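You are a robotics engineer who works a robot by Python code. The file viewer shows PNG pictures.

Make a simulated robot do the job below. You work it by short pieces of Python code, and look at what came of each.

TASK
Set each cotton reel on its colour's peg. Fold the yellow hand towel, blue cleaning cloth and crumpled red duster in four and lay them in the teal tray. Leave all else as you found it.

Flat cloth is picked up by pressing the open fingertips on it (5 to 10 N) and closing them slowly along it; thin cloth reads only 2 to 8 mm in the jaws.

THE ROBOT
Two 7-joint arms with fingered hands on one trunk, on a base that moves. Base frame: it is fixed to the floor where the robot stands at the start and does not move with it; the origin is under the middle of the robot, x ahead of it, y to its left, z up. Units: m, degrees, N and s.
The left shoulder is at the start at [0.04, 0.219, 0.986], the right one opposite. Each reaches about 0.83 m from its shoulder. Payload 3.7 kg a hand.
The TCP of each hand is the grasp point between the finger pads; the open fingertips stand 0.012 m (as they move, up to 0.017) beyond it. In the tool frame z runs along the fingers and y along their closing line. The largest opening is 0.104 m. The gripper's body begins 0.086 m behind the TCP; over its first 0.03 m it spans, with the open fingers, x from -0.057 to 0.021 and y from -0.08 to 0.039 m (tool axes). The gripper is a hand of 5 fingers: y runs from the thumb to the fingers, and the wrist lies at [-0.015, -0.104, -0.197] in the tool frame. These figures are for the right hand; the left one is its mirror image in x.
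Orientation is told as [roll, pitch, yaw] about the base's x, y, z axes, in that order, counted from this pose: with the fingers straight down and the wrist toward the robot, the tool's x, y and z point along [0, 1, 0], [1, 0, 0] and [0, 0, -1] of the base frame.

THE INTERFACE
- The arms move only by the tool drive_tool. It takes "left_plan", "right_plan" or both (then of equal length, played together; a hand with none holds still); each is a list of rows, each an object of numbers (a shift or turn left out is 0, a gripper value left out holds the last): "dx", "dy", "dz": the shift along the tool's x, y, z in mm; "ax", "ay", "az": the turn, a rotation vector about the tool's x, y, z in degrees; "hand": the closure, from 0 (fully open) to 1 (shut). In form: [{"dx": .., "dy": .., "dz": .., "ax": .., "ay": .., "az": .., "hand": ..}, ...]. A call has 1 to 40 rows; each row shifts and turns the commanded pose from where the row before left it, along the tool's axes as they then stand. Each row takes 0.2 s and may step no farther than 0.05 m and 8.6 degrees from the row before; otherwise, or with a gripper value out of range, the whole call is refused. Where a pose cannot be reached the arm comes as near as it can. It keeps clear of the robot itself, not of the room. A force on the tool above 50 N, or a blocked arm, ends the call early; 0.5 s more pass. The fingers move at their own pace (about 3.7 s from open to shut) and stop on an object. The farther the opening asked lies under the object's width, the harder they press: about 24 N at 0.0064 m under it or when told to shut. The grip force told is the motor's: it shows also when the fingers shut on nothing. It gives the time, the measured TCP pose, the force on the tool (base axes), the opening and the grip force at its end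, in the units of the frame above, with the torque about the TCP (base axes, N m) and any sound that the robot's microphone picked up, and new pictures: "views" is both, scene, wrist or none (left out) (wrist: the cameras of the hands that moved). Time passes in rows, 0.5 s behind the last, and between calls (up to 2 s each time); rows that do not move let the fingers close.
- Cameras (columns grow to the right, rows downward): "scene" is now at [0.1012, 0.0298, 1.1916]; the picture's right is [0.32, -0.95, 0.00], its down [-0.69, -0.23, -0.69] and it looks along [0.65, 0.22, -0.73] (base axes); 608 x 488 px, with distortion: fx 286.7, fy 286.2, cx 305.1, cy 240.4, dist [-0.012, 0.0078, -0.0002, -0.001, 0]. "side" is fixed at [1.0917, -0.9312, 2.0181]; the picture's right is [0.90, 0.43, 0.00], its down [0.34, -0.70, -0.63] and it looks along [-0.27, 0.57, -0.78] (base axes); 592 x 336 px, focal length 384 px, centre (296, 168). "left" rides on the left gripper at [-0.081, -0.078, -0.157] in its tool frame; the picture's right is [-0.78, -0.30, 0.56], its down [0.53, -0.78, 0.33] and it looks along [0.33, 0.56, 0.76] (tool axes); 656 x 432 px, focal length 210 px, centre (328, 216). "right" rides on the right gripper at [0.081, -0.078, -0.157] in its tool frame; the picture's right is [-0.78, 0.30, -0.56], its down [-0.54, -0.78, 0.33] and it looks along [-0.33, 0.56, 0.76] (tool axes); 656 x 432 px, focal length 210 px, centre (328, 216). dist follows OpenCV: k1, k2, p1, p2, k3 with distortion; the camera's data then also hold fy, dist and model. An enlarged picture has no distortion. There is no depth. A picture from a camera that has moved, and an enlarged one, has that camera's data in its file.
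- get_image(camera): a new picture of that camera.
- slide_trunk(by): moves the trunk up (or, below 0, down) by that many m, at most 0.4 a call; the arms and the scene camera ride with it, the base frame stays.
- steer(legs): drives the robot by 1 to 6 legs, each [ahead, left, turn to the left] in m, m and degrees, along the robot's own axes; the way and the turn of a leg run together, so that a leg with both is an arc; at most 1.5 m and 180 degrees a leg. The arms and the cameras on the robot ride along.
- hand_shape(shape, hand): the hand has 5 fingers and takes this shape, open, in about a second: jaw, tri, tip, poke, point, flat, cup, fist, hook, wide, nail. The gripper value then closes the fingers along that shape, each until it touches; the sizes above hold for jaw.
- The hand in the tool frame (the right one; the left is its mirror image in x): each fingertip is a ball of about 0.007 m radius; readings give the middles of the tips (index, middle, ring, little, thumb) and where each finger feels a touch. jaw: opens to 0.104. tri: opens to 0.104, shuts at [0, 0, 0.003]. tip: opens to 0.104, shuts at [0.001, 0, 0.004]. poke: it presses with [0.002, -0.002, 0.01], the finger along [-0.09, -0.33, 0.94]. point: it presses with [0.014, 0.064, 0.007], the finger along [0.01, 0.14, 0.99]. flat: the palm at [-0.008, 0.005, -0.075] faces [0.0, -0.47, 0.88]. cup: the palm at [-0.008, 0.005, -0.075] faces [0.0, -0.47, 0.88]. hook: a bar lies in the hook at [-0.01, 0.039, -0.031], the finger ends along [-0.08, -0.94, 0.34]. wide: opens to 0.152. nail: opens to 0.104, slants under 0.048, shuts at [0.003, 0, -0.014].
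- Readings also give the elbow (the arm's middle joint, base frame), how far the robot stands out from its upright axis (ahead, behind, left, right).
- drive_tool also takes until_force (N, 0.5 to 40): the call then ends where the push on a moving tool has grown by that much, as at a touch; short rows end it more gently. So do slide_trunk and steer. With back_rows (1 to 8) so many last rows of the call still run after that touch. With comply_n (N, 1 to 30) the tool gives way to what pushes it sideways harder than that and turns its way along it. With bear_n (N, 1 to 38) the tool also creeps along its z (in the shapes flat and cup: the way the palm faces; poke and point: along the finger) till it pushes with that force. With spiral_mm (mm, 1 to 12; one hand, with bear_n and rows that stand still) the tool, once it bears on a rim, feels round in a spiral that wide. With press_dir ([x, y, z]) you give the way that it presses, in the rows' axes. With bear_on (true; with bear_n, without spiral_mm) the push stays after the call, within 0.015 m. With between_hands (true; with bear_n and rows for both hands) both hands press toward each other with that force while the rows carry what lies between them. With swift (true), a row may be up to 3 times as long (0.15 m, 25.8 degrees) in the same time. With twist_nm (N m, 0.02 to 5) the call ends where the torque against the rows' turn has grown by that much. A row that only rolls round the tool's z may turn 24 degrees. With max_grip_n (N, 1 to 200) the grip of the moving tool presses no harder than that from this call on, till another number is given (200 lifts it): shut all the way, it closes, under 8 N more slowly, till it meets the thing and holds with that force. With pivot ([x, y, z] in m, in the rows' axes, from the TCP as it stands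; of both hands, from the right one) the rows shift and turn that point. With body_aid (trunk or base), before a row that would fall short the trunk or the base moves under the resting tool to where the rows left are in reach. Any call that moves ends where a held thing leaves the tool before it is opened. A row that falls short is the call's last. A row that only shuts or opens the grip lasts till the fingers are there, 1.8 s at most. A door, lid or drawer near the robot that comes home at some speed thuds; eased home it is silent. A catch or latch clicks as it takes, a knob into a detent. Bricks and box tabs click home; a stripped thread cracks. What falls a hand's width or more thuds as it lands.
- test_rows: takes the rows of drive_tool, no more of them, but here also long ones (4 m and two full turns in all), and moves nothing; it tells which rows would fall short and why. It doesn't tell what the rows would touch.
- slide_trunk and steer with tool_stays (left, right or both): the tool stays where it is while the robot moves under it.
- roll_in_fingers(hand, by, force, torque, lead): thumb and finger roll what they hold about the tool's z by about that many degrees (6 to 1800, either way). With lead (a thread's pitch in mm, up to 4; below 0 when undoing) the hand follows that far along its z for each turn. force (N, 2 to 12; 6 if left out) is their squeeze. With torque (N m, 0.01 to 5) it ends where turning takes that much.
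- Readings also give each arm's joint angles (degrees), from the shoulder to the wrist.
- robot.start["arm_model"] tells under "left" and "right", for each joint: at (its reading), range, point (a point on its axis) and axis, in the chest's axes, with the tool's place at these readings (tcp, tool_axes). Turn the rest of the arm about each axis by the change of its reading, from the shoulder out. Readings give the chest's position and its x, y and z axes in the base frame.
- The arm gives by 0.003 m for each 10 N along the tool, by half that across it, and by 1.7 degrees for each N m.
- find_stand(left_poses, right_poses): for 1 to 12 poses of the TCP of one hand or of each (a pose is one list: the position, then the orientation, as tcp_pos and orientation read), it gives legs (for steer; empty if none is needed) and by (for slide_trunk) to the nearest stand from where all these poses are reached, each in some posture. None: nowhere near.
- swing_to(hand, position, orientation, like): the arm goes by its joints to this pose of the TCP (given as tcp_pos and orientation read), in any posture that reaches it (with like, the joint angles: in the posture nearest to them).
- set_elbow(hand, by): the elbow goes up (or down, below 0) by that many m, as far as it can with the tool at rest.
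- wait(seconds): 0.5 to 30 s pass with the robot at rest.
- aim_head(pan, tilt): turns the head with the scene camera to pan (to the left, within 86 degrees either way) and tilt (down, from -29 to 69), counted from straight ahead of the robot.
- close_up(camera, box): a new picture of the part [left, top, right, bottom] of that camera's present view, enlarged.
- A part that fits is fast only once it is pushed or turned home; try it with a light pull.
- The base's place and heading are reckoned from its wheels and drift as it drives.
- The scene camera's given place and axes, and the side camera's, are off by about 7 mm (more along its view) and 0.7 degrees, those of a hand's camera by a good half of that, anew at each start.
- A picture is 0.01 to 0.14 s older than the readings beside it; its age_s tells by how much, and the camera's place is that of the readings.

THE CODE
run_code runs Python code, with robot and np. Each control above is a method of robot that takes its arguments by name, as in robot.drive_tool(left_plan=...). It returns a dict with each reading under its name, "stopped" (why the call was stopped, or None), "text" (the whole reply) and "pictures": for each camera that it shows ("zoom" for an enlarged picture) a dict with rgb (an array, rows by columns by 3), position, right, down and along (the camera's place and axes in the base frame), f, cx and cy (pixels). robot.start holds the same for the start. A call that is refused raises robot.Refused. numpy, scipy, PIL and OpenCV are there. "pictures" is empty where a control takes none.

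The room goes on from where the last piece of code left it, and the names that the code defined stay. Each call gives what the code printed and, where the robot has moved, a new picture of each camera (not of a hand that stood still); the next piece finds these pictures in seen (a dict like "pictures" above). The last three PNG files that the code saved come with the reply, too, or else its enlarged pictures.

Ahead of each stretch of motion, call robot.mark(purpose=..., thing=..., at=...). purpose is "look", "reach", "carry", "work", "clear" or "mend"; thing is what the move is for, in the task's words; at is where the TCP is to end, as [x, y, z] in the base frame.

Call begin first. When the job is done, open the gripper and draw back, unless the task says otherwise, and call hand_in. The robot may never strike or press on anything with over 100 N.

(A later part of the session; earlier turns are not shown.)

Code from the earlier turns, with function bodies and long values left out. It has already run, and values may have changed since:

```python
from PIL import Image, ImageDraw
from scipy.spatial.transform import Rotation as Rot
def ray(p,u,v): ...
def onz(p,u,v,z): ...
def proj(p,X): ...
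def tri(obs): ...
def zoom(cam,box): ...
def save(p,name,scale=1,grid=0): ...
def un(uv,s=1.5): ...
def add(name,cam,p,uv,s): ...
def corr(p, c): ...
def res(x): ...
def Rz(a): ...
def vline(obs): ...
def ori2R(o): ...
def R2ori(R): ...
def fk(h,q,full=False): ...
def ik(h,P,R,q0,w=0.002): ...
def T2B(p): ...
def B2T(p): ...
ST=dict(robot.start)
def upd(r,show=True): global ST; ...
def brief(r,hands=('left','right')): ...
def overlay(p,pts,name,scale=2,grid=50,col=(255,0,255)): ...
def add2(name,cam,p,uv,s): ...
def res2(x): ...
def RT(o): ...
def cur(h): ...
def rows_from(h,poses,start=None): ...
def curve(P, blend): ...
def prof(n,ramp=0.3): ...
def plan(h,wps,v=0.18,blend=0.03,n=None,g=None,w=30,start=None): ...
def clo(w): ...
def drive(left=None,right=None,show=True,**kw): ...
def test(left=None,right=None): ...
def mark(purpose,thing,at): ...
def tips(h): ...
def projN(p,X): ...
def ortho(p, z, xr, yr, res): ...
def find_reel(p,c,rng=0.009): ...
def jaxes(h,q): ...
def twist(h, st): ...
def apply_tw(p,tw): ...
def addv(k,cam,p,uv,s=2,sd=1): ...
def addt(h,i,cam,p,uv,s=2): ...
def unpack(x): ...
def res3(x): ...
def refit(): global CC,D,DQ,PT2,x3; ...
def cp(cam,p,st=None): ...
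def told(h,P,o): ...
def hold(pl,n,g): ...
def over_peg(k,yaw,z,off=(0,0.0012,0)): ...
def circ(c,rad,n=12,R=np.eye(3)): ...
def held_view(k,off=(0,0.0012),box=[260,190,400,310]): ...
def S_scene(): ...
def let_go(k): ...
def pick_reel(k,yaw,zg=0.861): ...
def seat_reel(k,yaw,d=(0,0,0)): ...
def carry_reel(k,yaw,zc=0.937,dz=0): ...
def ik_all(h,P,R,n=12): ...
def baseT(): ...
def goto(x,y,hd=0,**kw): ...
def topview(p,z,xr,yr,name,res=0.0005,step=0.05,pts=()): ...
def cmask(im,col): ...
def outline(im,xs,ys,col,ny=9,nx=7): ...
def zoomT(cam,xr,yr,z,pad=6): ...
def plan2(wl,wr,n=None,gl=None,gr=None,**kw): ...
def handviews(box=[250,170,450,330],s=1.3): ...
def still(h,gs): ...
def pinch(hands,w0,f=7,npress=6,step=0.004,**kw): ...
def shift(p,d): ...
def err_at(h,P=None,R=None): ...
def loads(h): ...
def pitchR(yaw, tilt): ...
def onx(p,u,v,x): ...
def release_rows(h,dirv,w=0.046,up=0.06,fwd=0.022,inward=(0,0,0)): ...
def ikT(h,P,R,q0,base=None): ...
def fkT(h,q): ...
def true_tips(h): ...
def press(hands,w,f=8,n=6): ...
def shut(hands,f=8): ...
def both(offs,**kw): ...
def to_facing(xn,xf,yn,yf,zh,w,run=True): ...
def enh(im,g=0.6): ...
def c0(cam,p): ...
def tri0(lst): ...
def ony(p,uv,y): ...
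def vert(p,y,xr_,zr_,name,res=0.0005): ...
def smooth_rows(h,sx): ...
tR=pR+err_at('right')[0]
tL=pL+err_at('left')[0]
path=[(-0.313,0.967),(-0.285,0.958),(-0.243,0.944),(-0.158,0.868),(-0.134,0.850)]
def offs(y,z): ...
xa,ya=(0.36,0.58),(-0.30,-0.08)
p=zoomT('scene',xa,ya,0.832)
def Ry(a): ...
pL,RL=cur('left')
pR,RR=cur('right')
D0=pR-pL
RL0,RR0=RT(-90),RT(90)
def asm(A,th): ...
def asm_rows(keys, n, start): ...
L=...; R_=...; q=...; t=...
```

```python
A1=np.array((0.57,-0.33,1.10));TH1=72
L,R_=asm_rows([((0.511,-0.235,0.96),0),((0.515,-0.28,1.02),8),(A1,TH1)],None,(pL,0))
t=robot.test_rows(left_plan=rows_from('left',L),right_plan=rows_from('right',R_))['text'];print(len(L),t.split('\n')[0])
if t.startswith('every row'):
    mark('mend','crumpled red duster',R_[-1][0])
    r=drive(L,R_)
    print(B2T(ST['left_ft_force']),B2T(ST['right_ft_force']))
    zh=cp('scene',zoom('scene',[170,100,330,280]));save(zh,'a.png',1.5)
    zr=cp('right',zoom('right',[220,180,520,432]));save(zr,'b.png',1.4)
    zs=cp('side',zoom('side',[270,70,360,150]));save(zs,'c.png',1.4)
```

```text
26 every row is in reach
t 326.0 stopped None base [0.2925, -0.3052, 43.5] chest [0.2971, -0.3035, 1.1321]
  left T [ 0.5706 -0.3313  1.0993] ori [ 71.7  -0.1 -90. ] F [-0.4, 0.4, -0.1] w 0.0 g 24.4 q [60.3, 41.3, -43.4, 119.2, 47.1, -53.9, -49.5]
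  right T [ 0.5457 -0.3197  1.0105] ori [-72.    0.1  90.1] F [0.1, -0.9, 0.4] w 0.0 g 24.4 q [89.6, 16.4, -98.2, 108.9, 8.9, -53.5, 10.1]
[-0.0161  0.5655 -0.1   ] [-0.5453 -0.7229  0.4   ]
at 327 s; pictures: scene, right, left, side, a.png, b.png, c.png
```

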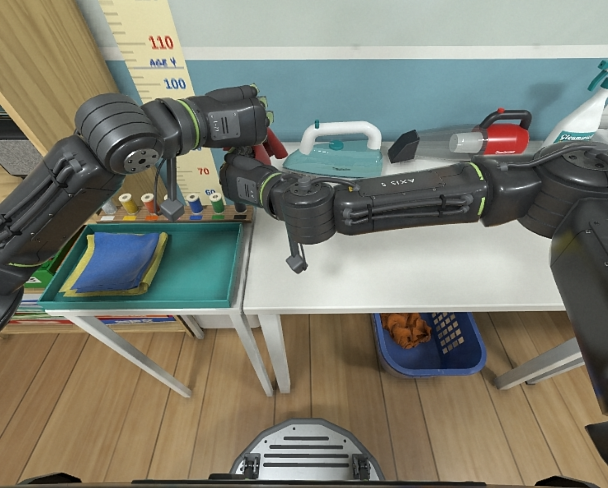

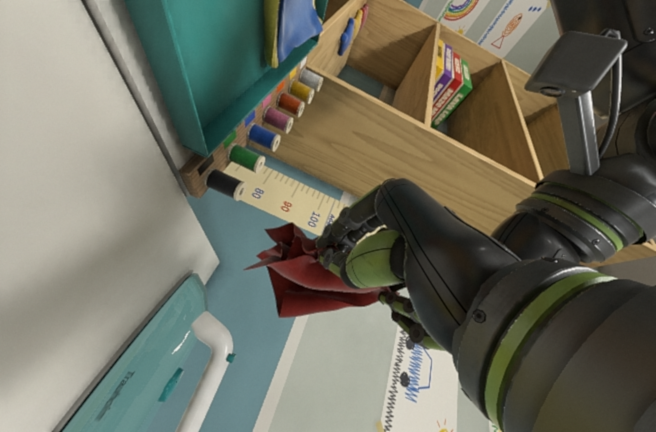

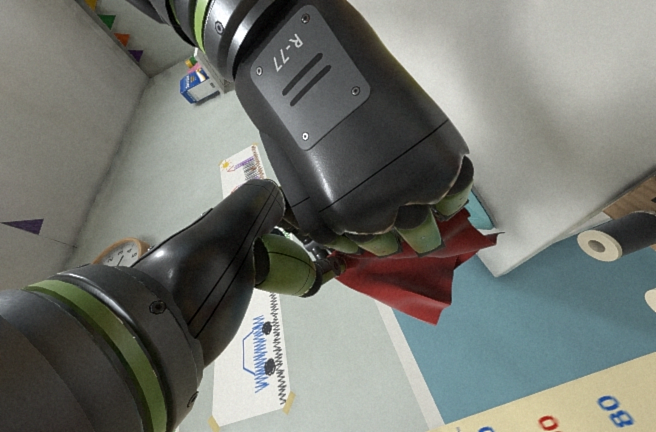

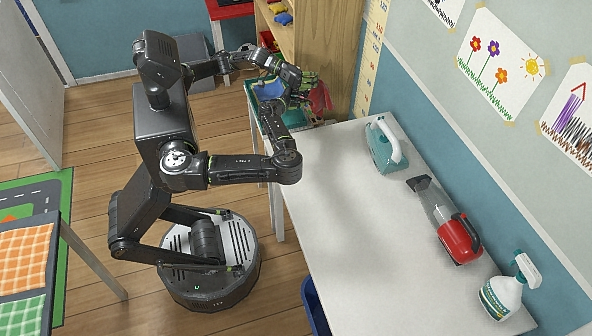

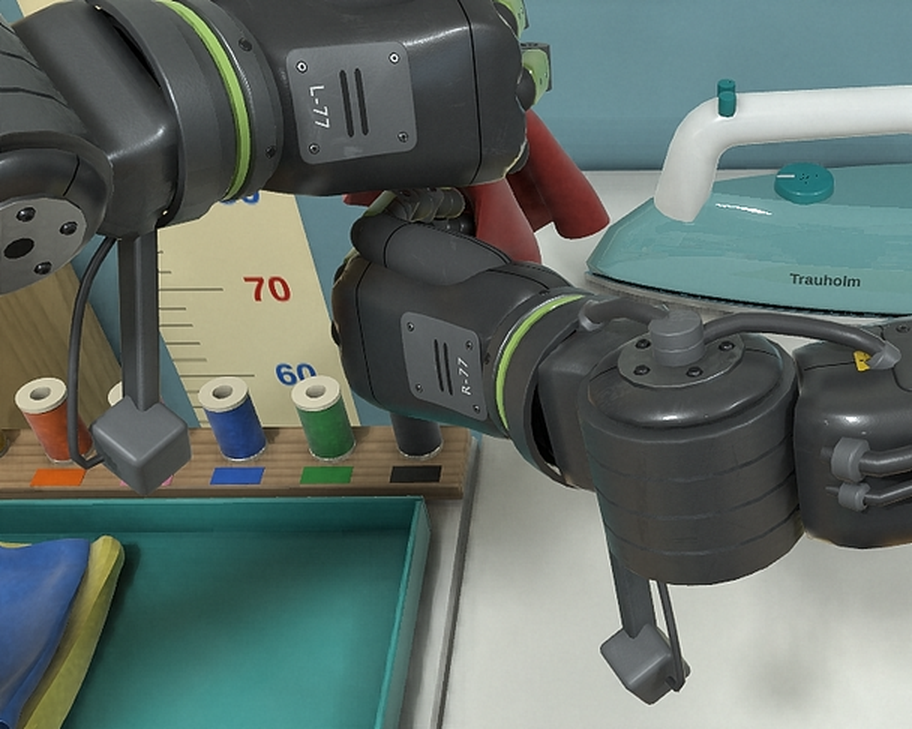

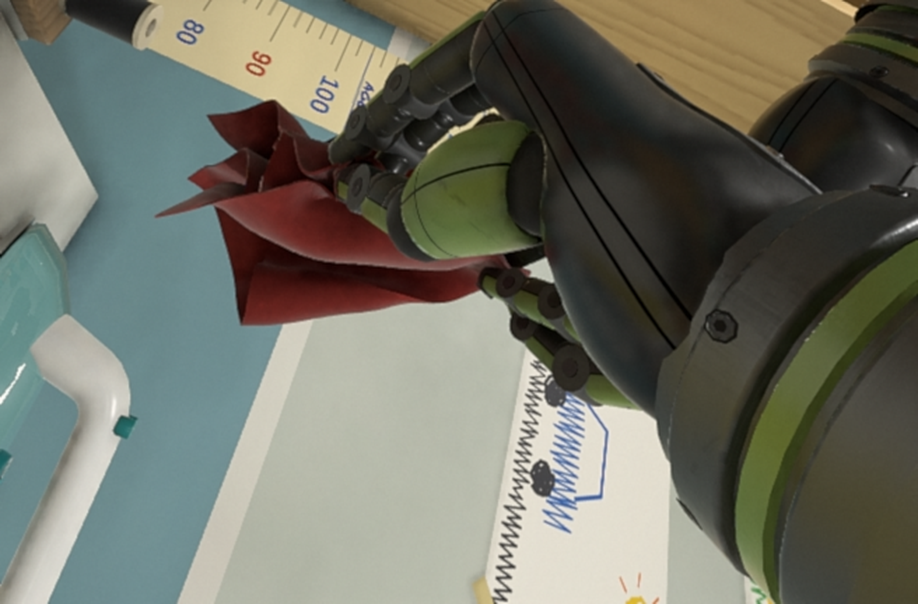

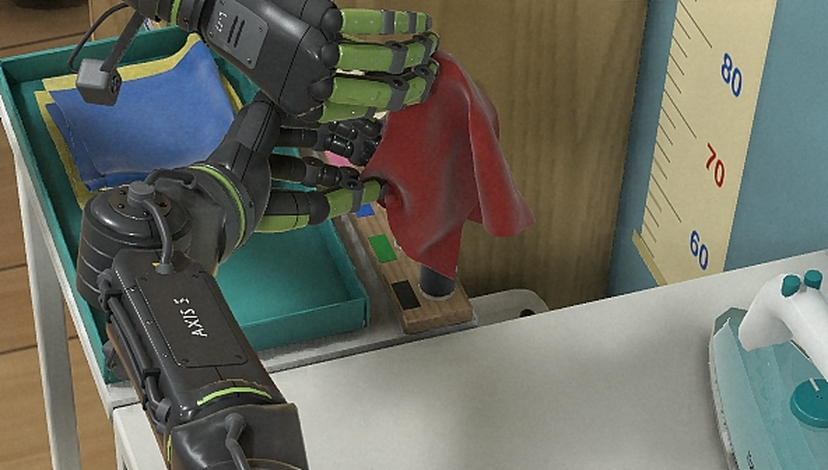

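```python
zr=cp('right',zoom('right',[235,205,355,295]));save(zr,'a.png',1.5)
zl=cp('left',zoom('left',[390,190,530,335]));save(zl,'b.png',1.5)
zs=cp('side',zoom('side',[295,72,345,122]));save(zs,'c.png',1.7)
```

```text
at 327 s; pictures: a.png, b.png, c.png
```

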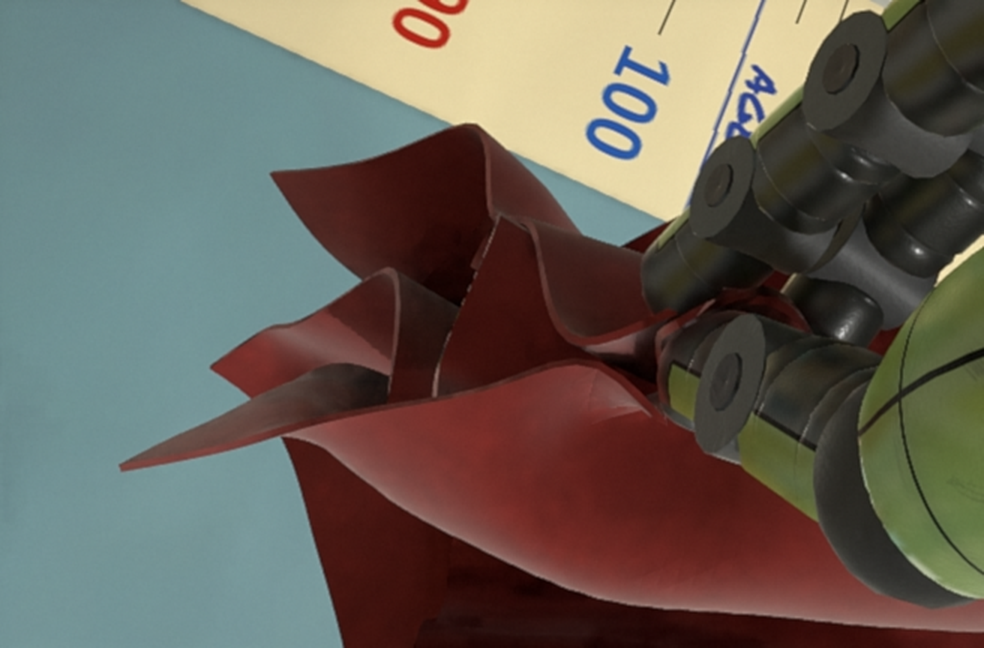

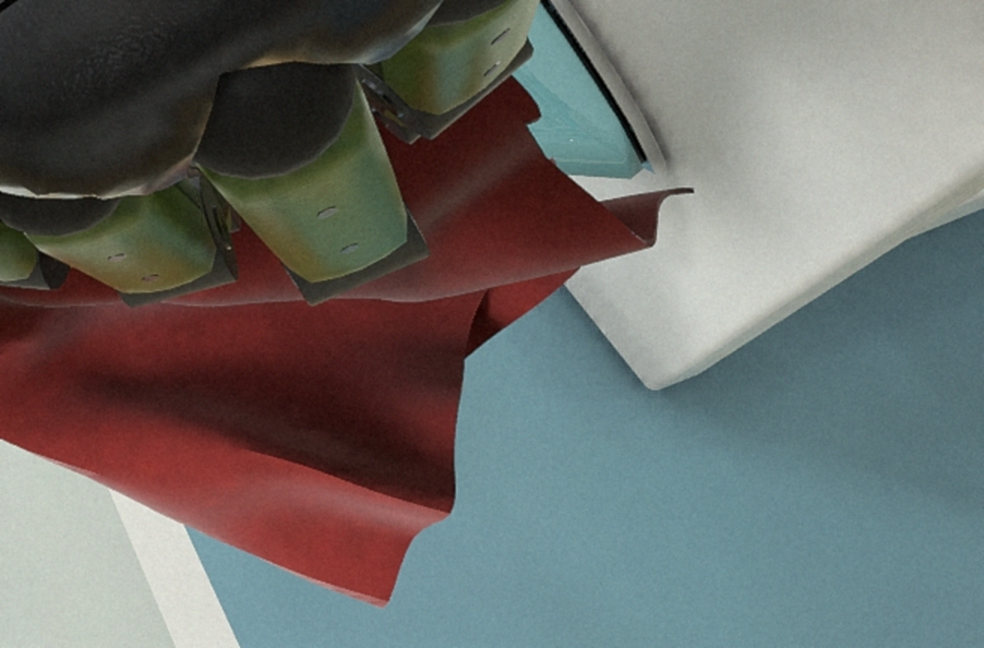

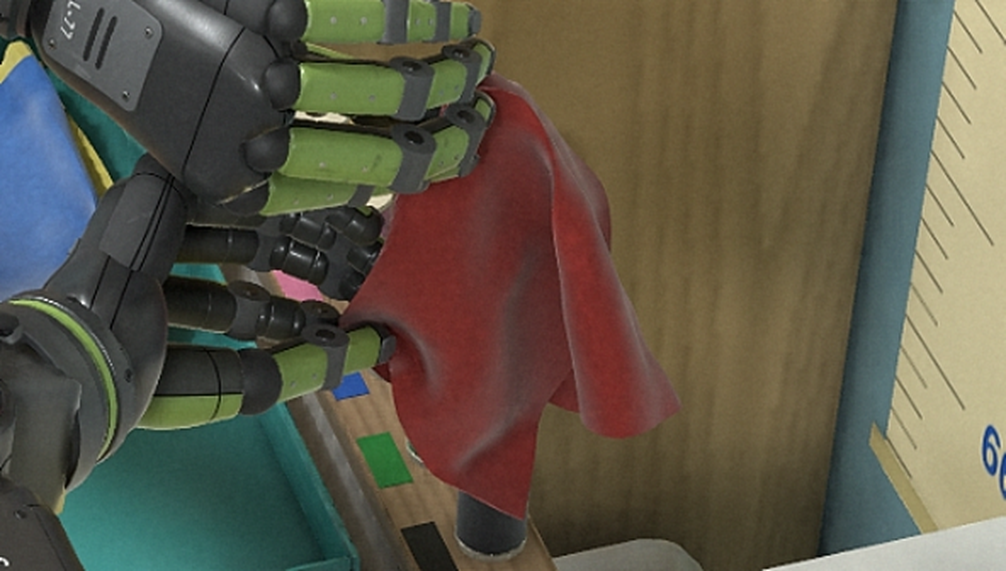

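```python
r=drive(right=still('right',[clo(0.05)]*3))
zr=cp('right',zoom('right',[225,195,385,330]));save(zr,'a.png',1.5)
zl=cp('left',zoom('left',[330,170,530,345]));save(zl,'b.png',1.5)
zs=cp('side',zoom('side',[295,72,345,122]));save(zs,'c.png',1.7)
```

```text
t 328.3 stopped None base [0.2925, -0.3052, 43.5] chest [0.297, -0.3035, 1.1321]
  right T [ 0.5455 -0.3197  1.0104] ori [-72.    0.1  90. ] F [0.1, -1.0, 0.3] w 0.0502 g 0.2 q [89.6, 16.3, -98.2, 108.9, 8.9, -53.6, 10.1]
at 329 s; pictures: scene, right, side, a.png, b.png, c.png
```

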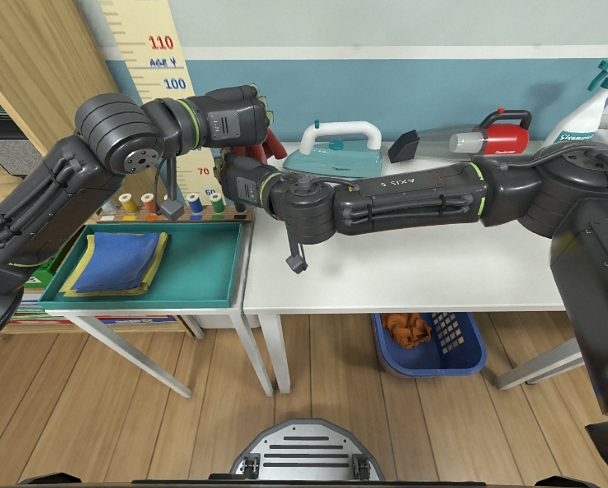

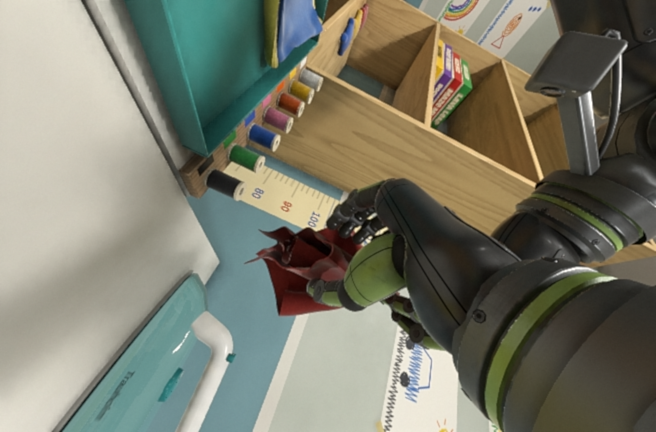

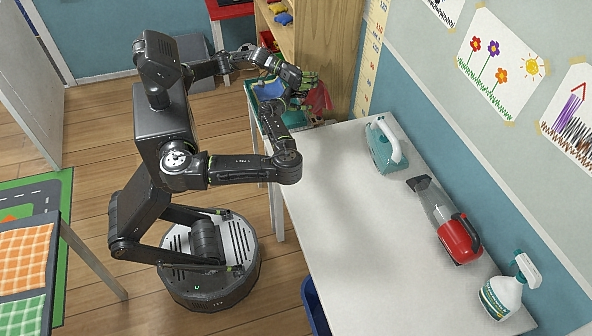

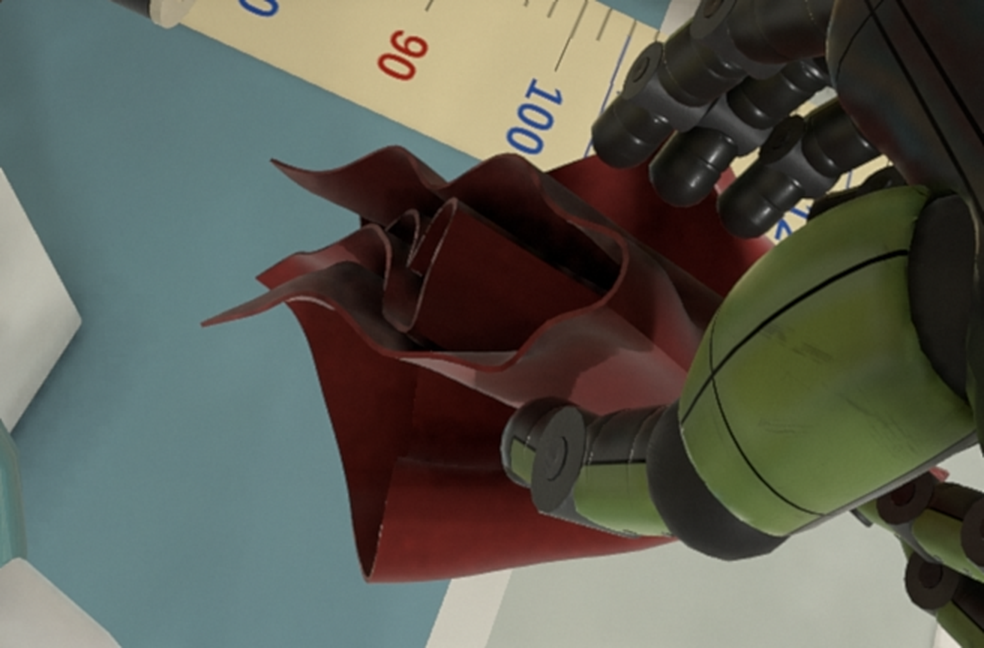

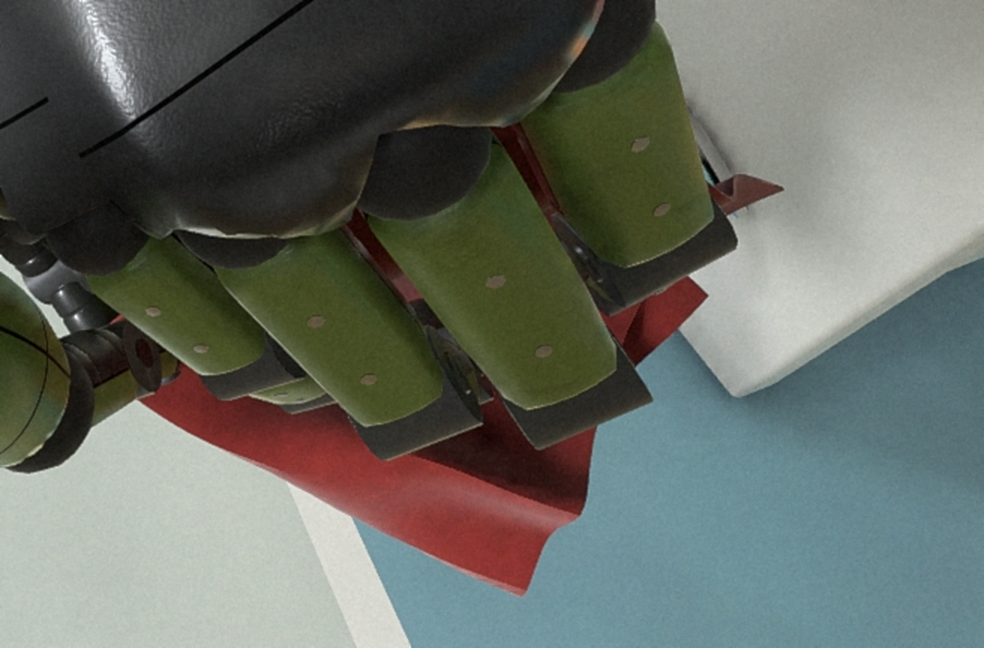

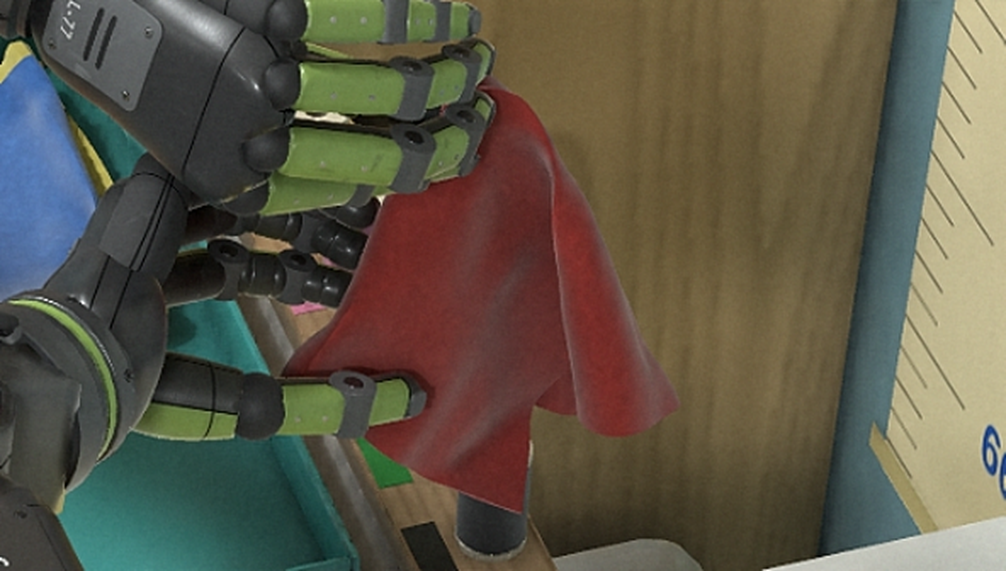

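```python
zh=cp('scene',zoom('scene',[240,115,300,175]));save(zh,'a.png',1.5)
zr2=cp('right',zoom('right',[255,255,395,335]));save(zr2,'b.png',1.5)
for nm,uv in (('tip',(680,410)),('front',(620,435)),('left',(580,420))):
    X,e=tri([(zr,*un((368,580),1.5)),(zs,*un(uv,1.7))]);print('E_R vs side',nm,B2T(X),e)
    X,e=tri([(zr,*un((400,460),1.5)),(zs,*un(uv,1.7))]);print('  bend vs side',nm,B2T(X),e)
X,e=tri([(zr,*un((203,324),1.5)),(zs,*un((522,513),1.7))]);print('outer right corner',B2T(X),e)
print('side cam',B2T(zs['position']),'head',B2T(zh['position']),'right',B2T(zr['position']),'left',B2T(zl['position']))
# where the side camera sees the right thumb tip, for its offset
def tipsT(h):
    p,R=cur(h);return [p+err_at(h)[0]+R@np.array(t) for t in ST[h+'_fingertips']]
print('thumb',tipsT('right')[4],(proj(zs,T2B(tipsT('right')[4]))+.5)*1.7,'L idx',(proj(zs,T2B(tipsT('left')[0]))+.5)*1.7)
```

```text
E_R vs side tip [ 0.6444 -0.3772  0.9933] [0.0007058082810490302, 0.0007058082810489955]
  bend vs side tip [ 0.6506 -0.3541  0.983 ] [0.009739078470513642, 0.009739078470513573]
E_R vs side front [ 0.6211 -0.3801  0.9914] [0.0014406962856978755, 0.0014406962856979388]
  bend vs side front [ 0.6263 -0.359   0.982 ] [0.00971720764424697, 0.009717207644246995]
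E_R vs side left [ 0.6086 -0.3779  0.9939] [0.003195992155754311, 0.003195992155754307]
  bend vs side left [ 0.6138 -0.3576  0.9848] [0.00463408827256819, 0.004634088272568102]
outer right corner [ 0.5998 -0.3484  0.9335] [0.0023193727769959555, 0.0023193727769959495]
side cam [ 0.1521 -1.4208  2.0193] head [ 0.1077 -0.4219  1.3355] right [ 0.3641 -0.4048  0.9776] left [ 0.3964 -0.2515  1.0714]
thumb [ 0.5487 -0.3568  1.0077] [399.9923 394.2341] L idx [456.6705 153.512 ]
at 329 s; pictures: a.png, b.png
```

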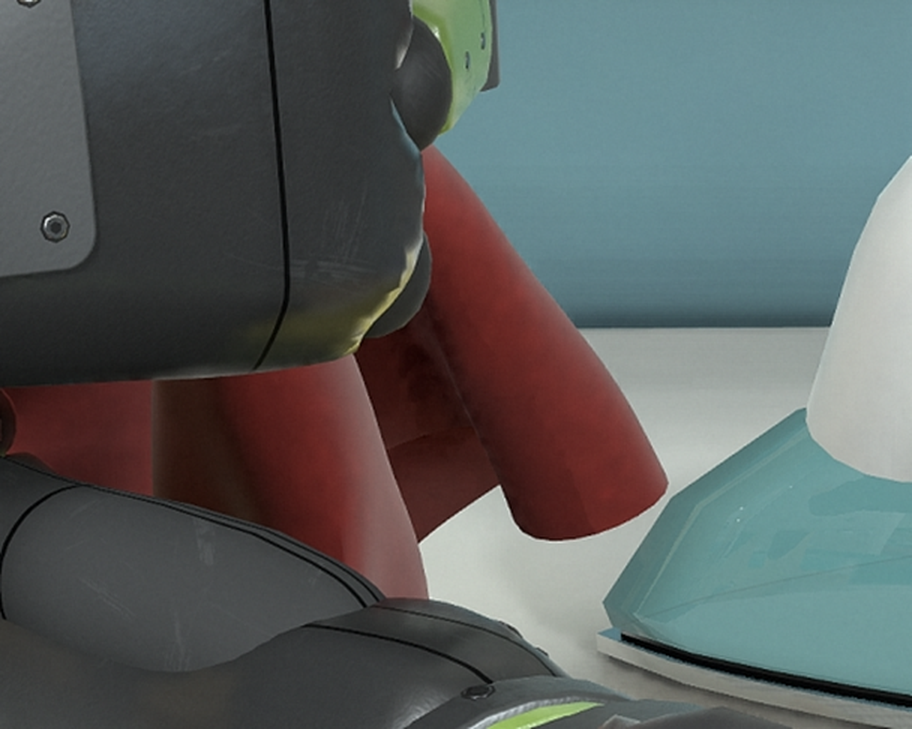

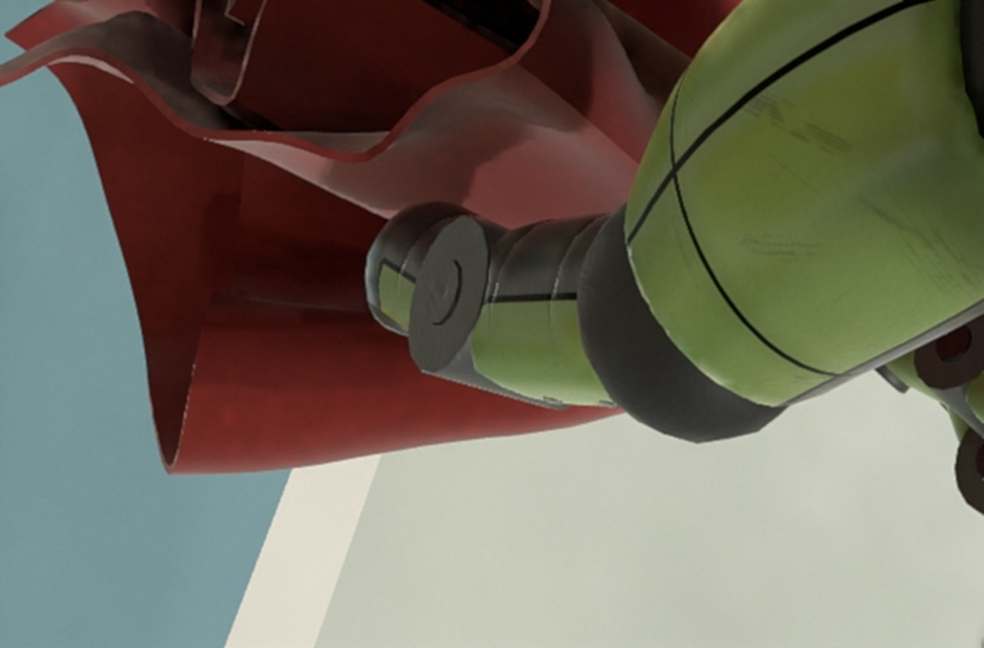

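```python
def polyl(P,n=200):
    P=np.array(P,float);s=np.r_[0,np.cumsum(np.linalg.norm(np.diff(P,axis=0),axis=1))];u=np.linspace(0,s[-1],n)
    return np.array([np.interp(u,s,P[:,i]) for i in range(2)]).T
side_edge=polyl([(578,412),(585,428),(600,435),(620,437),(645,431),(665,421),(680,412)])-[8,3]
head_edge=[(500,487),(510,515),(522,533),(540,539),(560,540),(590,535),(620,523),(645,508),(660,497),(668,483)]
rc_edge=[(208,298),(198,350),(188,405),(178,455),(170,473)]
for nm,pic,pts,s in (('head',zh,head_edge,1.5),('right',zr2,rc_edge,1.5)):
    for uv in pts:
        best=min(((tri([(pic,*un(uv,s)),(zs,*un(w_,1.7))])) for w_ in side_edge),key=lambda a:a[1][0])
        print(nm,uv,np.round(B2T(best[0]),4),round(best[1][0],4))
for a,b in (((668,483),(170,473)),((500,487),(208,298)),((420,543),(95,140))):
    X,e=tri([(zh,*un(a,1.5)),(zr2,*un(b,1.5))]);print(a,b,B2T(X),e)
print('left tips',np.round(tipsT('left'),4))
```

```text
head (500, 487) [ 0.6545 -0.3506  0.9697] 0.0018
head (510, 515) [ 0.6519 -0.3515  0.9674] 0.0
head (522, 533) [ 0.6459 -0.3541  0.9677] 0.0
head (540, 539) [ 0.6406 -0.3579  0.97  ] 0.0
head (560, 540) [ 0.6088 -0.3651  0.9917] 0.0
head (590, 535) [ 0.6079 -0.3703  0.9933] 0.0
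head (620, 523) [ 0.6062 -0.3756  0.9968] 0.0
head (645, 508) [ 0.6043 -0.3801  1.001 ] 0.0
head (660, 497) [ 0.6207 -0.3814  0.9921] 0.0
head (668, 483) [ 0.6015 -0.3843  1.0076] 0.0
right (208, 298) [ 0.6116 -0.3567  0.9858] 0.0015
right (198, 350) [ 0.6101 -0.3634  0.9886] 0.0
right (188, 405) [ 0.6089 -0.3713  0.9904] 0.0
right (178, 455) [ 0.6114 -0.3778  0.9921] 0.0
right (170, 473) [ 0.6416 -0.3774  0.9938] 0.0
(668, 483) (170, 473) [ 0.6236 -0.3809  0.9928] [0.001729662279339958, 0.0017296622793399065]
(500, 487) (208, 298) [ 0.6302 -0.3524  0.9876] [0.0005363298048701152, 0.0005363298048700877]
(420, 543) (95, 140) [ 0.6571 -0.3309  0.9569] [0.0027377156181830915, 0.0027377156181833625]
left tips [[ 0.5739 -0.3331  1.0868]
 [ 0.5786 -0.3324  1.1032]
 [ 0.5798 -0.3282  1.1196]
 [ 0.5733 -0.3295  1.1387]
 [ 0.5744 -0.3176  1.092 ]]
at 329 s; pictures: none, as the robot has not moved
```

```python
def bright(p,name,s=1.5,gam=0.55):
    a=(np.clip(p['rgb']/255.,0,1)**gam*255).astype(np.uint8);I=Image.fromarray(a);I.resize((int(I.width*s),int(I.height*s)),Image.LANCZOS).save(name)
z1=cp('right',zoom('right',[255,258,345,322]));bright(z1,'a.png')
z2=cp('side',zoom('side',[312,92,342,118]));bright(z2,'b.png',1.7)
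z3=cp('scene',zoom('scene',[262,135,296,165]));bright(z3,'c.png')
```

```text
at 329 s; pictures: a.png, b.png, c.png
```

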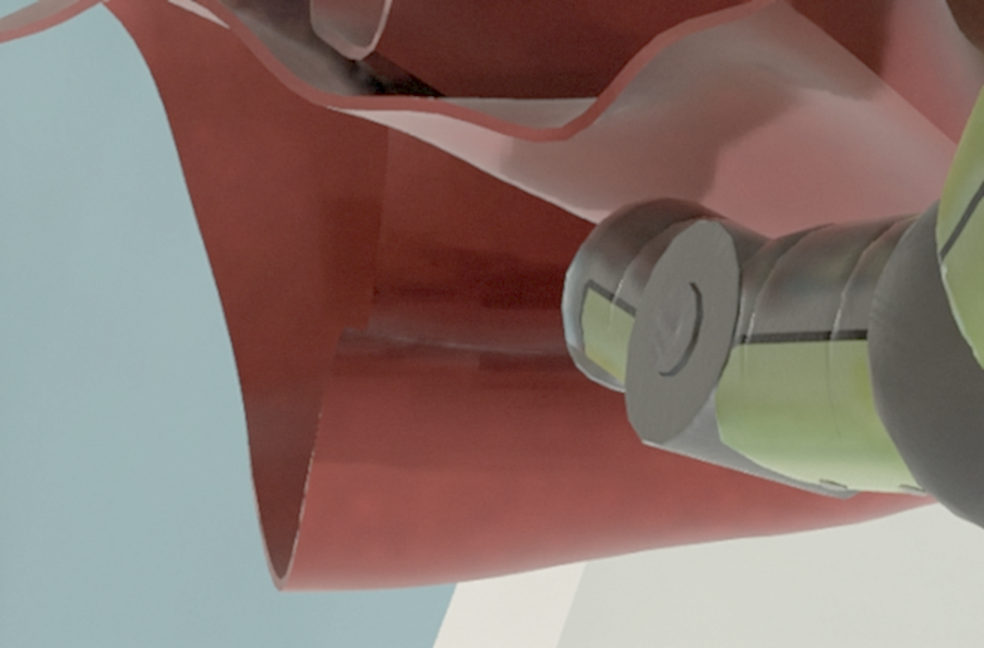

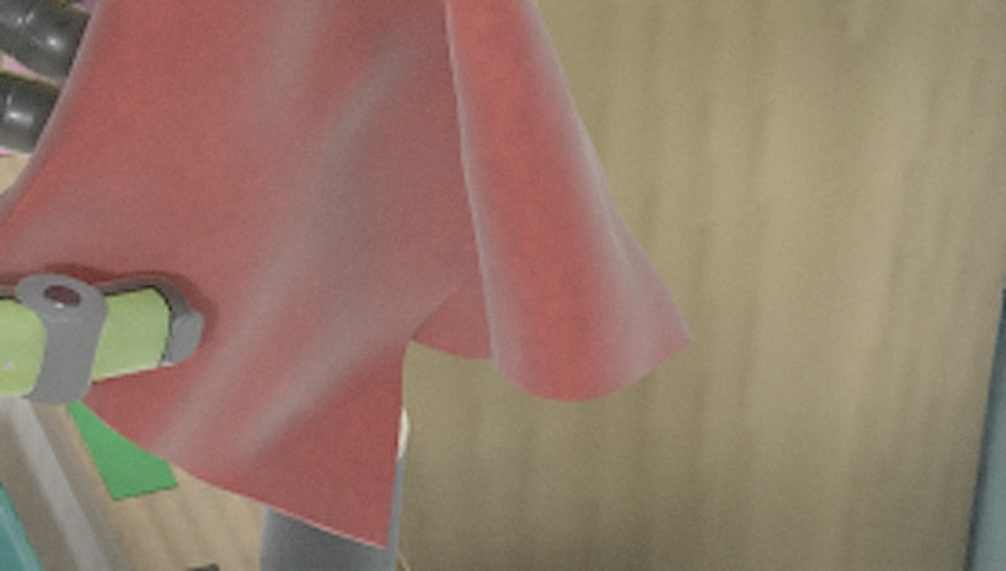

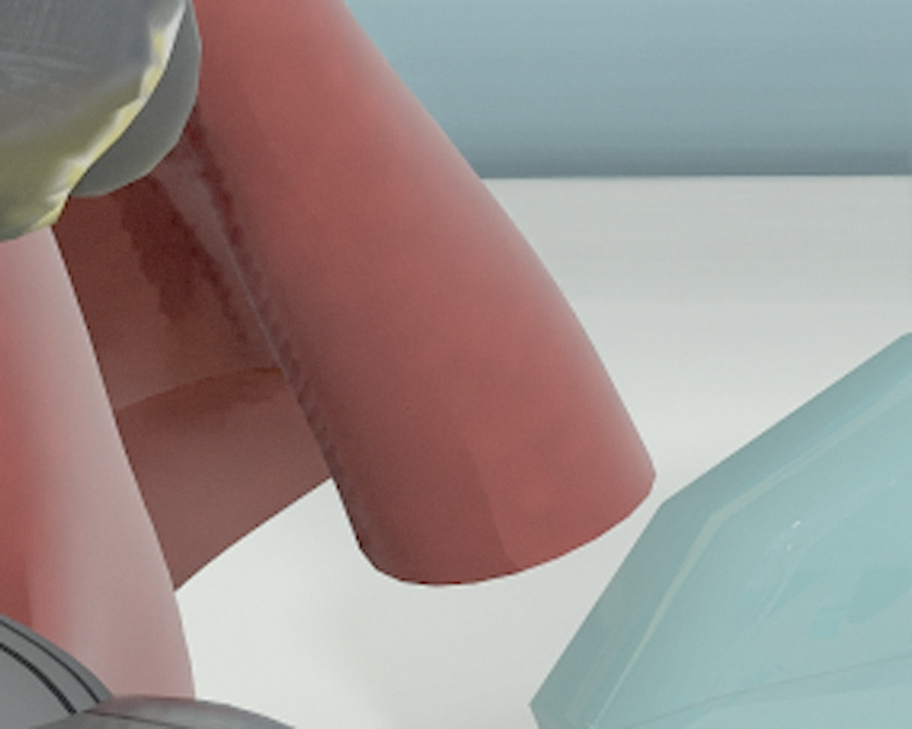

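```python
for a in ((706,293),(783,188),(524,595),(583,515)):
    for b in ((272,160),(258,278),(203,324)):
        X,e=tri([(zl,*un(a,1.5)),(zr,*un(b,1.5))]);print(a,b,np.round(B2T(X),4),round(e[0],4))
rc_inner=polyl([(280,588),(262,535),(248,440),(238,365),(215,280),(190,185),(165,100),(140,45),(105,2)])
print('inner leaf')
for uv in ((330,480),(280,510),(230,545),(177,588)):
    best=min((tri([(z3,*un(uv,1.5)),(z1,*un(w_,1.5))]) for w_ in rc_inner),key=lambda a:a[1][0]);print(uv,np.round(B2T(best[0]),4),round(best[1][0],4))
rc_outer=polyl([(283,588),(302,530),(315,450),(328,380),(338,335),(370,330),(375,290),(385,200),(390,125)])
print('outer leaf')
for uv in ((655,478),(620,520),(560,555),(500,577),(440,585),(390,578),(365,555),(280,367),(220,372),(170,385),(120,410)):
    best=min((tri([(z3,*un(uv,1.5)),(z1,*un(w_,1.5))]) for w_ in rc_outer),key=lambda a:a[1][0]);print(uv,np.round(B2T(best[0]),4),round(best[1][0],4))
off=np.array([8,3])*50/30
sd=polyl([(385,545),(395,450),(405,350),(415,340),(450,355),(490,358)])-off
hd=polyl([(280,367),(220,372),(170,385),(120,410)])
print('outer leaf side/head')
for uv in hd[::40]:
    best=min((tri([(z3,*un(uv,1.5)),(z2,*un(w_,1.7))]) for w_ in sd),key=lambda a:a[1][0]);print(np.round(uv),np.round(B2T(best[0]),4),round(best[1][0],4))
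```

```text
(706, 293) (272, 160) [ 0.6489 -0.2916  0.933 ] 0.015
(706, 293) (258, 278) [ 0.6927 -0.3042  0.9264] 0.0005
(706, 293) (203, 324) [ 0.7326 -0.3126  0.9093] 0.0021
(783, 188) (272, 160) [ 0.6086 -0.3037  0.9314] 0.0047
(783, 188) (258, 278) [ 0.6325 -0.3163  0.9288] 0.0085
(783, 188) (203, 324) [ 0.6566 -0.3244  0.916 ] 0.0116
(524, 595) (272, 160) [ 0.71   -0.2518  0.9668] 0.0597
(524, 595) (258, 278) [ 0.899  -0.2401  0.9464] 0.0524
(524, 595) (203, 324) [ 0.978  -0.2455  0.9275] 0.0607
(583, 515) (272, 160) [ 0.7322 -0.2553  0.9466] 0.0438
(583, 515) (258, 278) [ 0.8834 -0.2543  0.9255] 0.0301
(583, 515) (203, 324) [ 0.9982 -0.2569  0.8954] 0.0326
inner leaf
(330, 480) [ 0.6511 -0.3501  0.974 ] 0.0
(280, 510) [ 0.6527 -0.3449  0.9697] 0.0
(230, 545) [ 0.6533 -0.3398  0.9655] 0.0001
(177, 588) [ 0.6537 -0.3341  0.9604] 0.0001
outer leaf
(655, 478) [ 0.6229 -0.3809  0.9929] 0.0019
(620, 520) [ 0.6173 -0.3798  0.9925] 0.0001
(560, 555) [ 0.6131 -0.3749  0.9918] 0.0001
(500, 577) [ 0.6119 -0.3695  0.9903] 0.0
(440, 585) [ 0.6126 -0.364   0.989 ] 0.0
(390, 578) [ 0.615  -0.3594  0.9881] 0.0
(365, 555) [ 0.6188 -0.3569  0.9879] 0.0
(280, 367) [ 0.6444 -0.3475  0.9904] 0.0
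(220, 372) [ 0.6439 -0.3421  0.9902] 0.0001
(170, 385) [ 0.6441 -0.3373  0.9887] 0.0001
(120, 410) [ 0.6426 -0.3327  0.987 ] 0.0
outer leaf side/head
[280. 367.] [ 0.598  -0.3597  1.0085] 0.0118
[246. 370.] [ 0.5992 -0.357   1.0068] 0.0125
[213. 374.] [ 0.6004 -0.3543  1.005 ] 0.0131
[180. 382.] [ 0.6016 -0.3515  1.0029] 0.0136
[149. 395.] [ 0.6028 -0.3487  1.0006] 0.0139
at 329 s; pictures: none, as the robot has not moved
```

```python
def nrm(v): v=np.array(v,float);return v/np.linalg.norm(v)
def frame(z,xh):
    z=nrm(z);x=nrm(np.array(xh,float)-z*(z@np.array(xh,float)));return np.array([x,np.cross(z,x),z]).T
pR,RR=cur('right')
G=np.array([0.620,-0.360,1.005])
for psi,pit,xh in ((52,10,(-0.358,0.41,0.838)),(60,15,(-0.358,0.41,0.838)),(55,20,(-0.4,0.45,0.8))):
    zt=[np.cos(np.radians(psi))*np.cos(np.radians(pit)),np.sin(np.radians(psi))*np.cos(np.radians(pit)),-np.sin(np.radians(pit))]
    Rg=frame(zt,xh);rv=Rot.from_matrix(RR.T@Rg).as_rotvec();print(psi,pit,'rot',np.degrees(rv),np.degrees(np.linalg.norm(rv)))
    Rm=RR@Rot.from_rotvec(rv*0.08).as_matrix();Rh=RR@Rot.from_rotvec(rv*0.55).as_matrix()
    wp=[(pR-0.055*RR[:,2]+[0,-0.025,0],Rm),([0.505,-0.455,1.025],Rh),(G-0.075*Rg[:,2],Rg)]
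    P_=plan('right',wp,v=0.15,w=40,blend=0.03,g=clo(0.04))
    t=robot.test_rows(right_plan=rows_from('right',P_))['text'];print(len(P_),max(np.degrees(Rot.from_matrix(a[1].T@b[1]).magnitude()) for a,b in zip(P_[:-1],P_[1:])),[l for l in t.split('\n') if 'fingertips' not in l])
    q=np.array(ST['right_joint angles'],float)
    for i,(a,b,_) in enumerate(P_+[(G,Rg,0)]):
        q,e,m_,el=ikT('right',a,b,q)
        if i%6==0 or i>=len(P_)-1: print('   ',np.round(q),round(e,4),round(m_,1),np.round(el,3),'cam',np.round(a+b@[0.081,-0.078,-0.157],3),'wr',np.round(a+b@[-0.015,-0.104,-0.197],3))
```

```text
52 10 rot [-26.5744  57.9761 123.3907] 138.89818534763282
24 7.854164586240937 ['every row is in reach']
    [ 74.  17. -82. 110.   9. -57.  -7.] 0.0 33.9 [ 0.346 -0.718  1.051] cam [ 0.366 -0.399  0.984] wr [ 0.358 -0.427  1.087]
    [ 55.  26. -63. 126.   7. -56.   1.] 0.0 18.3 [ 0.293 -0.766  0.971] cam [ 0.314 -0.432  1.004] wr [ 0.322 -0.498  1.088]
    [ 31.  33. -41. 127.   5. -35.  33.] 0.0 17.0 [ 0.202 -0.807  0.906] cam [ 0.318 -0.479  1.032] wr [ 0.337 -0.584  1.043]
    [ 23.  18. -34. 115. -13. -27.  78.] 0.0 29.1 [ 0.183 -0.734  0.859] cam [ 0.371 -0.471  1.063] wr [ 0.372 -0.556  0.997]
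    [ 23.  11. -33. 109. -22. -28.  97.] 0.0 34.4 [ 0.184 -0.697  0.85 ] cam [ 0.396 -0.469  1.072] wr [ 0.385 -0.531  0.985]
    [ 31.   3. -37.  93. -36. -25. 109.] 0.0 26.1 [ 0.221 -0.651  0.867] cam [ 0.442 -0.411  1.059] wr [ 0.43  -0.473  0.972]
60 15 rot [-22.165   67.0532 117.1925] 136.82658935862185
24 7.750809470681271 ['every row is in reach']
    [ 75.  17. -82. 110.  10. -57.  -7.] 0.0 33.9 [ 0.346 -0.718  1.052] cam [ 0.366 -0.399  0.984] wr [ 0.359 -0.427  1.087]
    [ 58.  26. -65. 125.  11. -58.   1.] 0.0 18.6 [ 0.301 -0.767  0.984] cam [ 0.313 -0.432  1.012] wr [ 0.324 -0.497  1.097]
    [ 38.  36. -44. 127.  15. -38.  31.] 0.0 17.4 [ 0.22  -0.821  0.932] cam [ 0.322 -0.487  1.049] wr [ 0.346 -0.59   1.064]
    [ 30.  24. -35. 114.   9. -30.  66.] 0.0 30.3 [ 0.21  -0.763  0.886] cam [ 0.387 -0.491  1.085] wr [ 0.393 -0.579  1.024]
    [ 30.  18. -34. 108.   3. -29.  83.] 0.0 35.8 [ 0.213 -0.733  0.876] cam [ 0.418 -0.493  1.093] wr [ 0.41  -0.562  1.011]
    [ 36.   9. -39.  94.  -9. -24.  92.] 0.0 31.8 [ 0.242 -0.682  0.884] cam [ 0.454 -0.43   1.074] wr [ 0.446 -0.499  0.992]
55 20 rot [-17.4556  60.323  114.5025] 130.5924292039472
23 7.76952251128796 ['every row is in reach']
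    [ 75.  17. -82. 110.  10. -57.  -7.] 0.0 33.9 [ 0.346 -0.718  1.052] cam [ 0.366 -0.399  0.984] wr [ 0.358 -0.427  1.087]
    [ 57.  25. -64. 126.   9. -58.   2.] 0.0 18.2 [ 0.299 -0.766  0.98 ] cam [ 0.312 -0.431  1.01 ] wr [ 0.322 -0.496  1.094]
    [ 37.  35. -44. 127.  10. -41.  34.] 0.0 16.6 [ 0.221 -0.814  0.926] cam [ 0.322 -0.479  1.049] wr [ 0.34  -0.584  1.063]
    [ 33.  22. -38. 115.   0. -37.  72.] 0.0 28.9 [ 0.221 -0.756  0.89 ] cam [ 0.386 -0.47   1.093] wr [ 0.385 -0.56   1.035]
    [ 33.  19. -37. 111.  -4. -37.  85.] 0.0 32.7 [ 0.224 -0.735  0.884] cam [ 0.408 -0.47   1.102] wr [ 0.398 -0.547  1.029]
    [ 38.  10. -43.  96. -15. -31.  93.] 0.0 33.2 [ 0.252 -0.688  0.893] cam [ 0.448 -0.412  1.077] wr [ 0.438 -0.489  1.003]
at 329 s; pictures: scene, side
```

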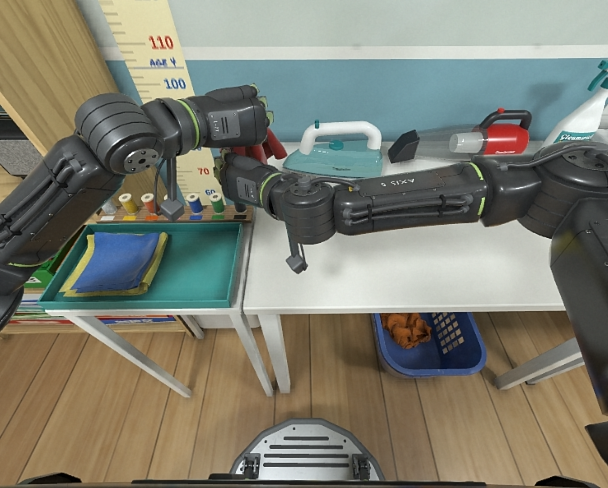

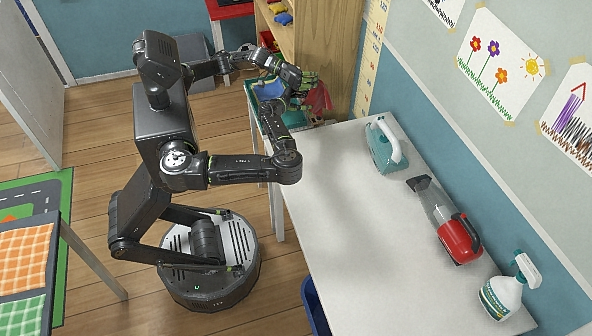

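```python
psi,pit=55,14
zt=[np.cos(np.radians(psi))*np.cos(np.radians(pit)),np.sin(np.radians(psi))*np.cos(np.radians(pit)),-np.sin(np.radians(pit))]
Rg=frame(zt,(-0.358,0.41,0.838));rv=Rot.from_matrix(RR.T@Rg).as_rotvec()
Rm=RR@Rot.from_rotvec(rv*0.05).as_matrix();Rh=RR@Rot.from_rotvec(rv*0.5).as_matrix()
Gt=G-err_at('right',G,Rg)[0];print(Gt,Rg)
wp=[(pR-0.065*RR[:,2]+[0,-0.012,0],Rm),([0.495,-0.445,1.028],Rh),(Gt-0.065*Rg[:,2],Rg)]
P_=plan('right',wp,v=0.15,w=40,blend=0.025,g=clo(0.042))
P_=[(a,b,None if i<6 else g) for i,(a,b,g) in enumerate(P_)]
t=robot.test_rows(right_plan=rows_from('right',P_))['text'];print(len(P_),max(np.degrees(Rot.from_matrix(a[1].T@b[1]).magnitude()) for a,b in zip(P_[:-1],P_[1:])),t.split('\n')[0])
if t.startswith('every row'):
    mark('mend','crumpled red duster',Gt)
    r=drive(right=P_);print(B2T(ST['right_elbow']))
    z1=cp('right',zoom('right',[230,130,450,330]));bright(z1,'a.png',1.5,0.7)
    z2=cp('side',zoom('side',[295,72,345,122]));bright(z2,'b.png',1.7,0.7)
    z3=cp('scene',zoom('scene',[230,115,310,195]));bright(z3,'c.png',1.5,0.7)
```

```text
[ 0.6209 -0.3591  1.0045] [[-0.3168  0.768   0.5565]
 [ 0.4722 -0.3812  0.7948]
 [ 0.8226  0.5146 -0.2419]]
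25 7.702414832008485 every row is in reach
t 334.4 stopped None base [0.2925, -0.3052, 43.5] chest [0.297, -0.304, 1.1325]
  right T [ 0.5849 -0.4105  1.0206] ori [ 73.8 -31.3 -26.6] F [0.3, -1.0, 1.2] w 0.0429 g 0.1 q [30.7, 17.2, -38.9, 107.8, -16.1, -31.7, 100.2]
[ 0.2144 -0.7267  0.8772]
at 334 s; pictures: scene, right, side, a.png, b.png, c.png
```

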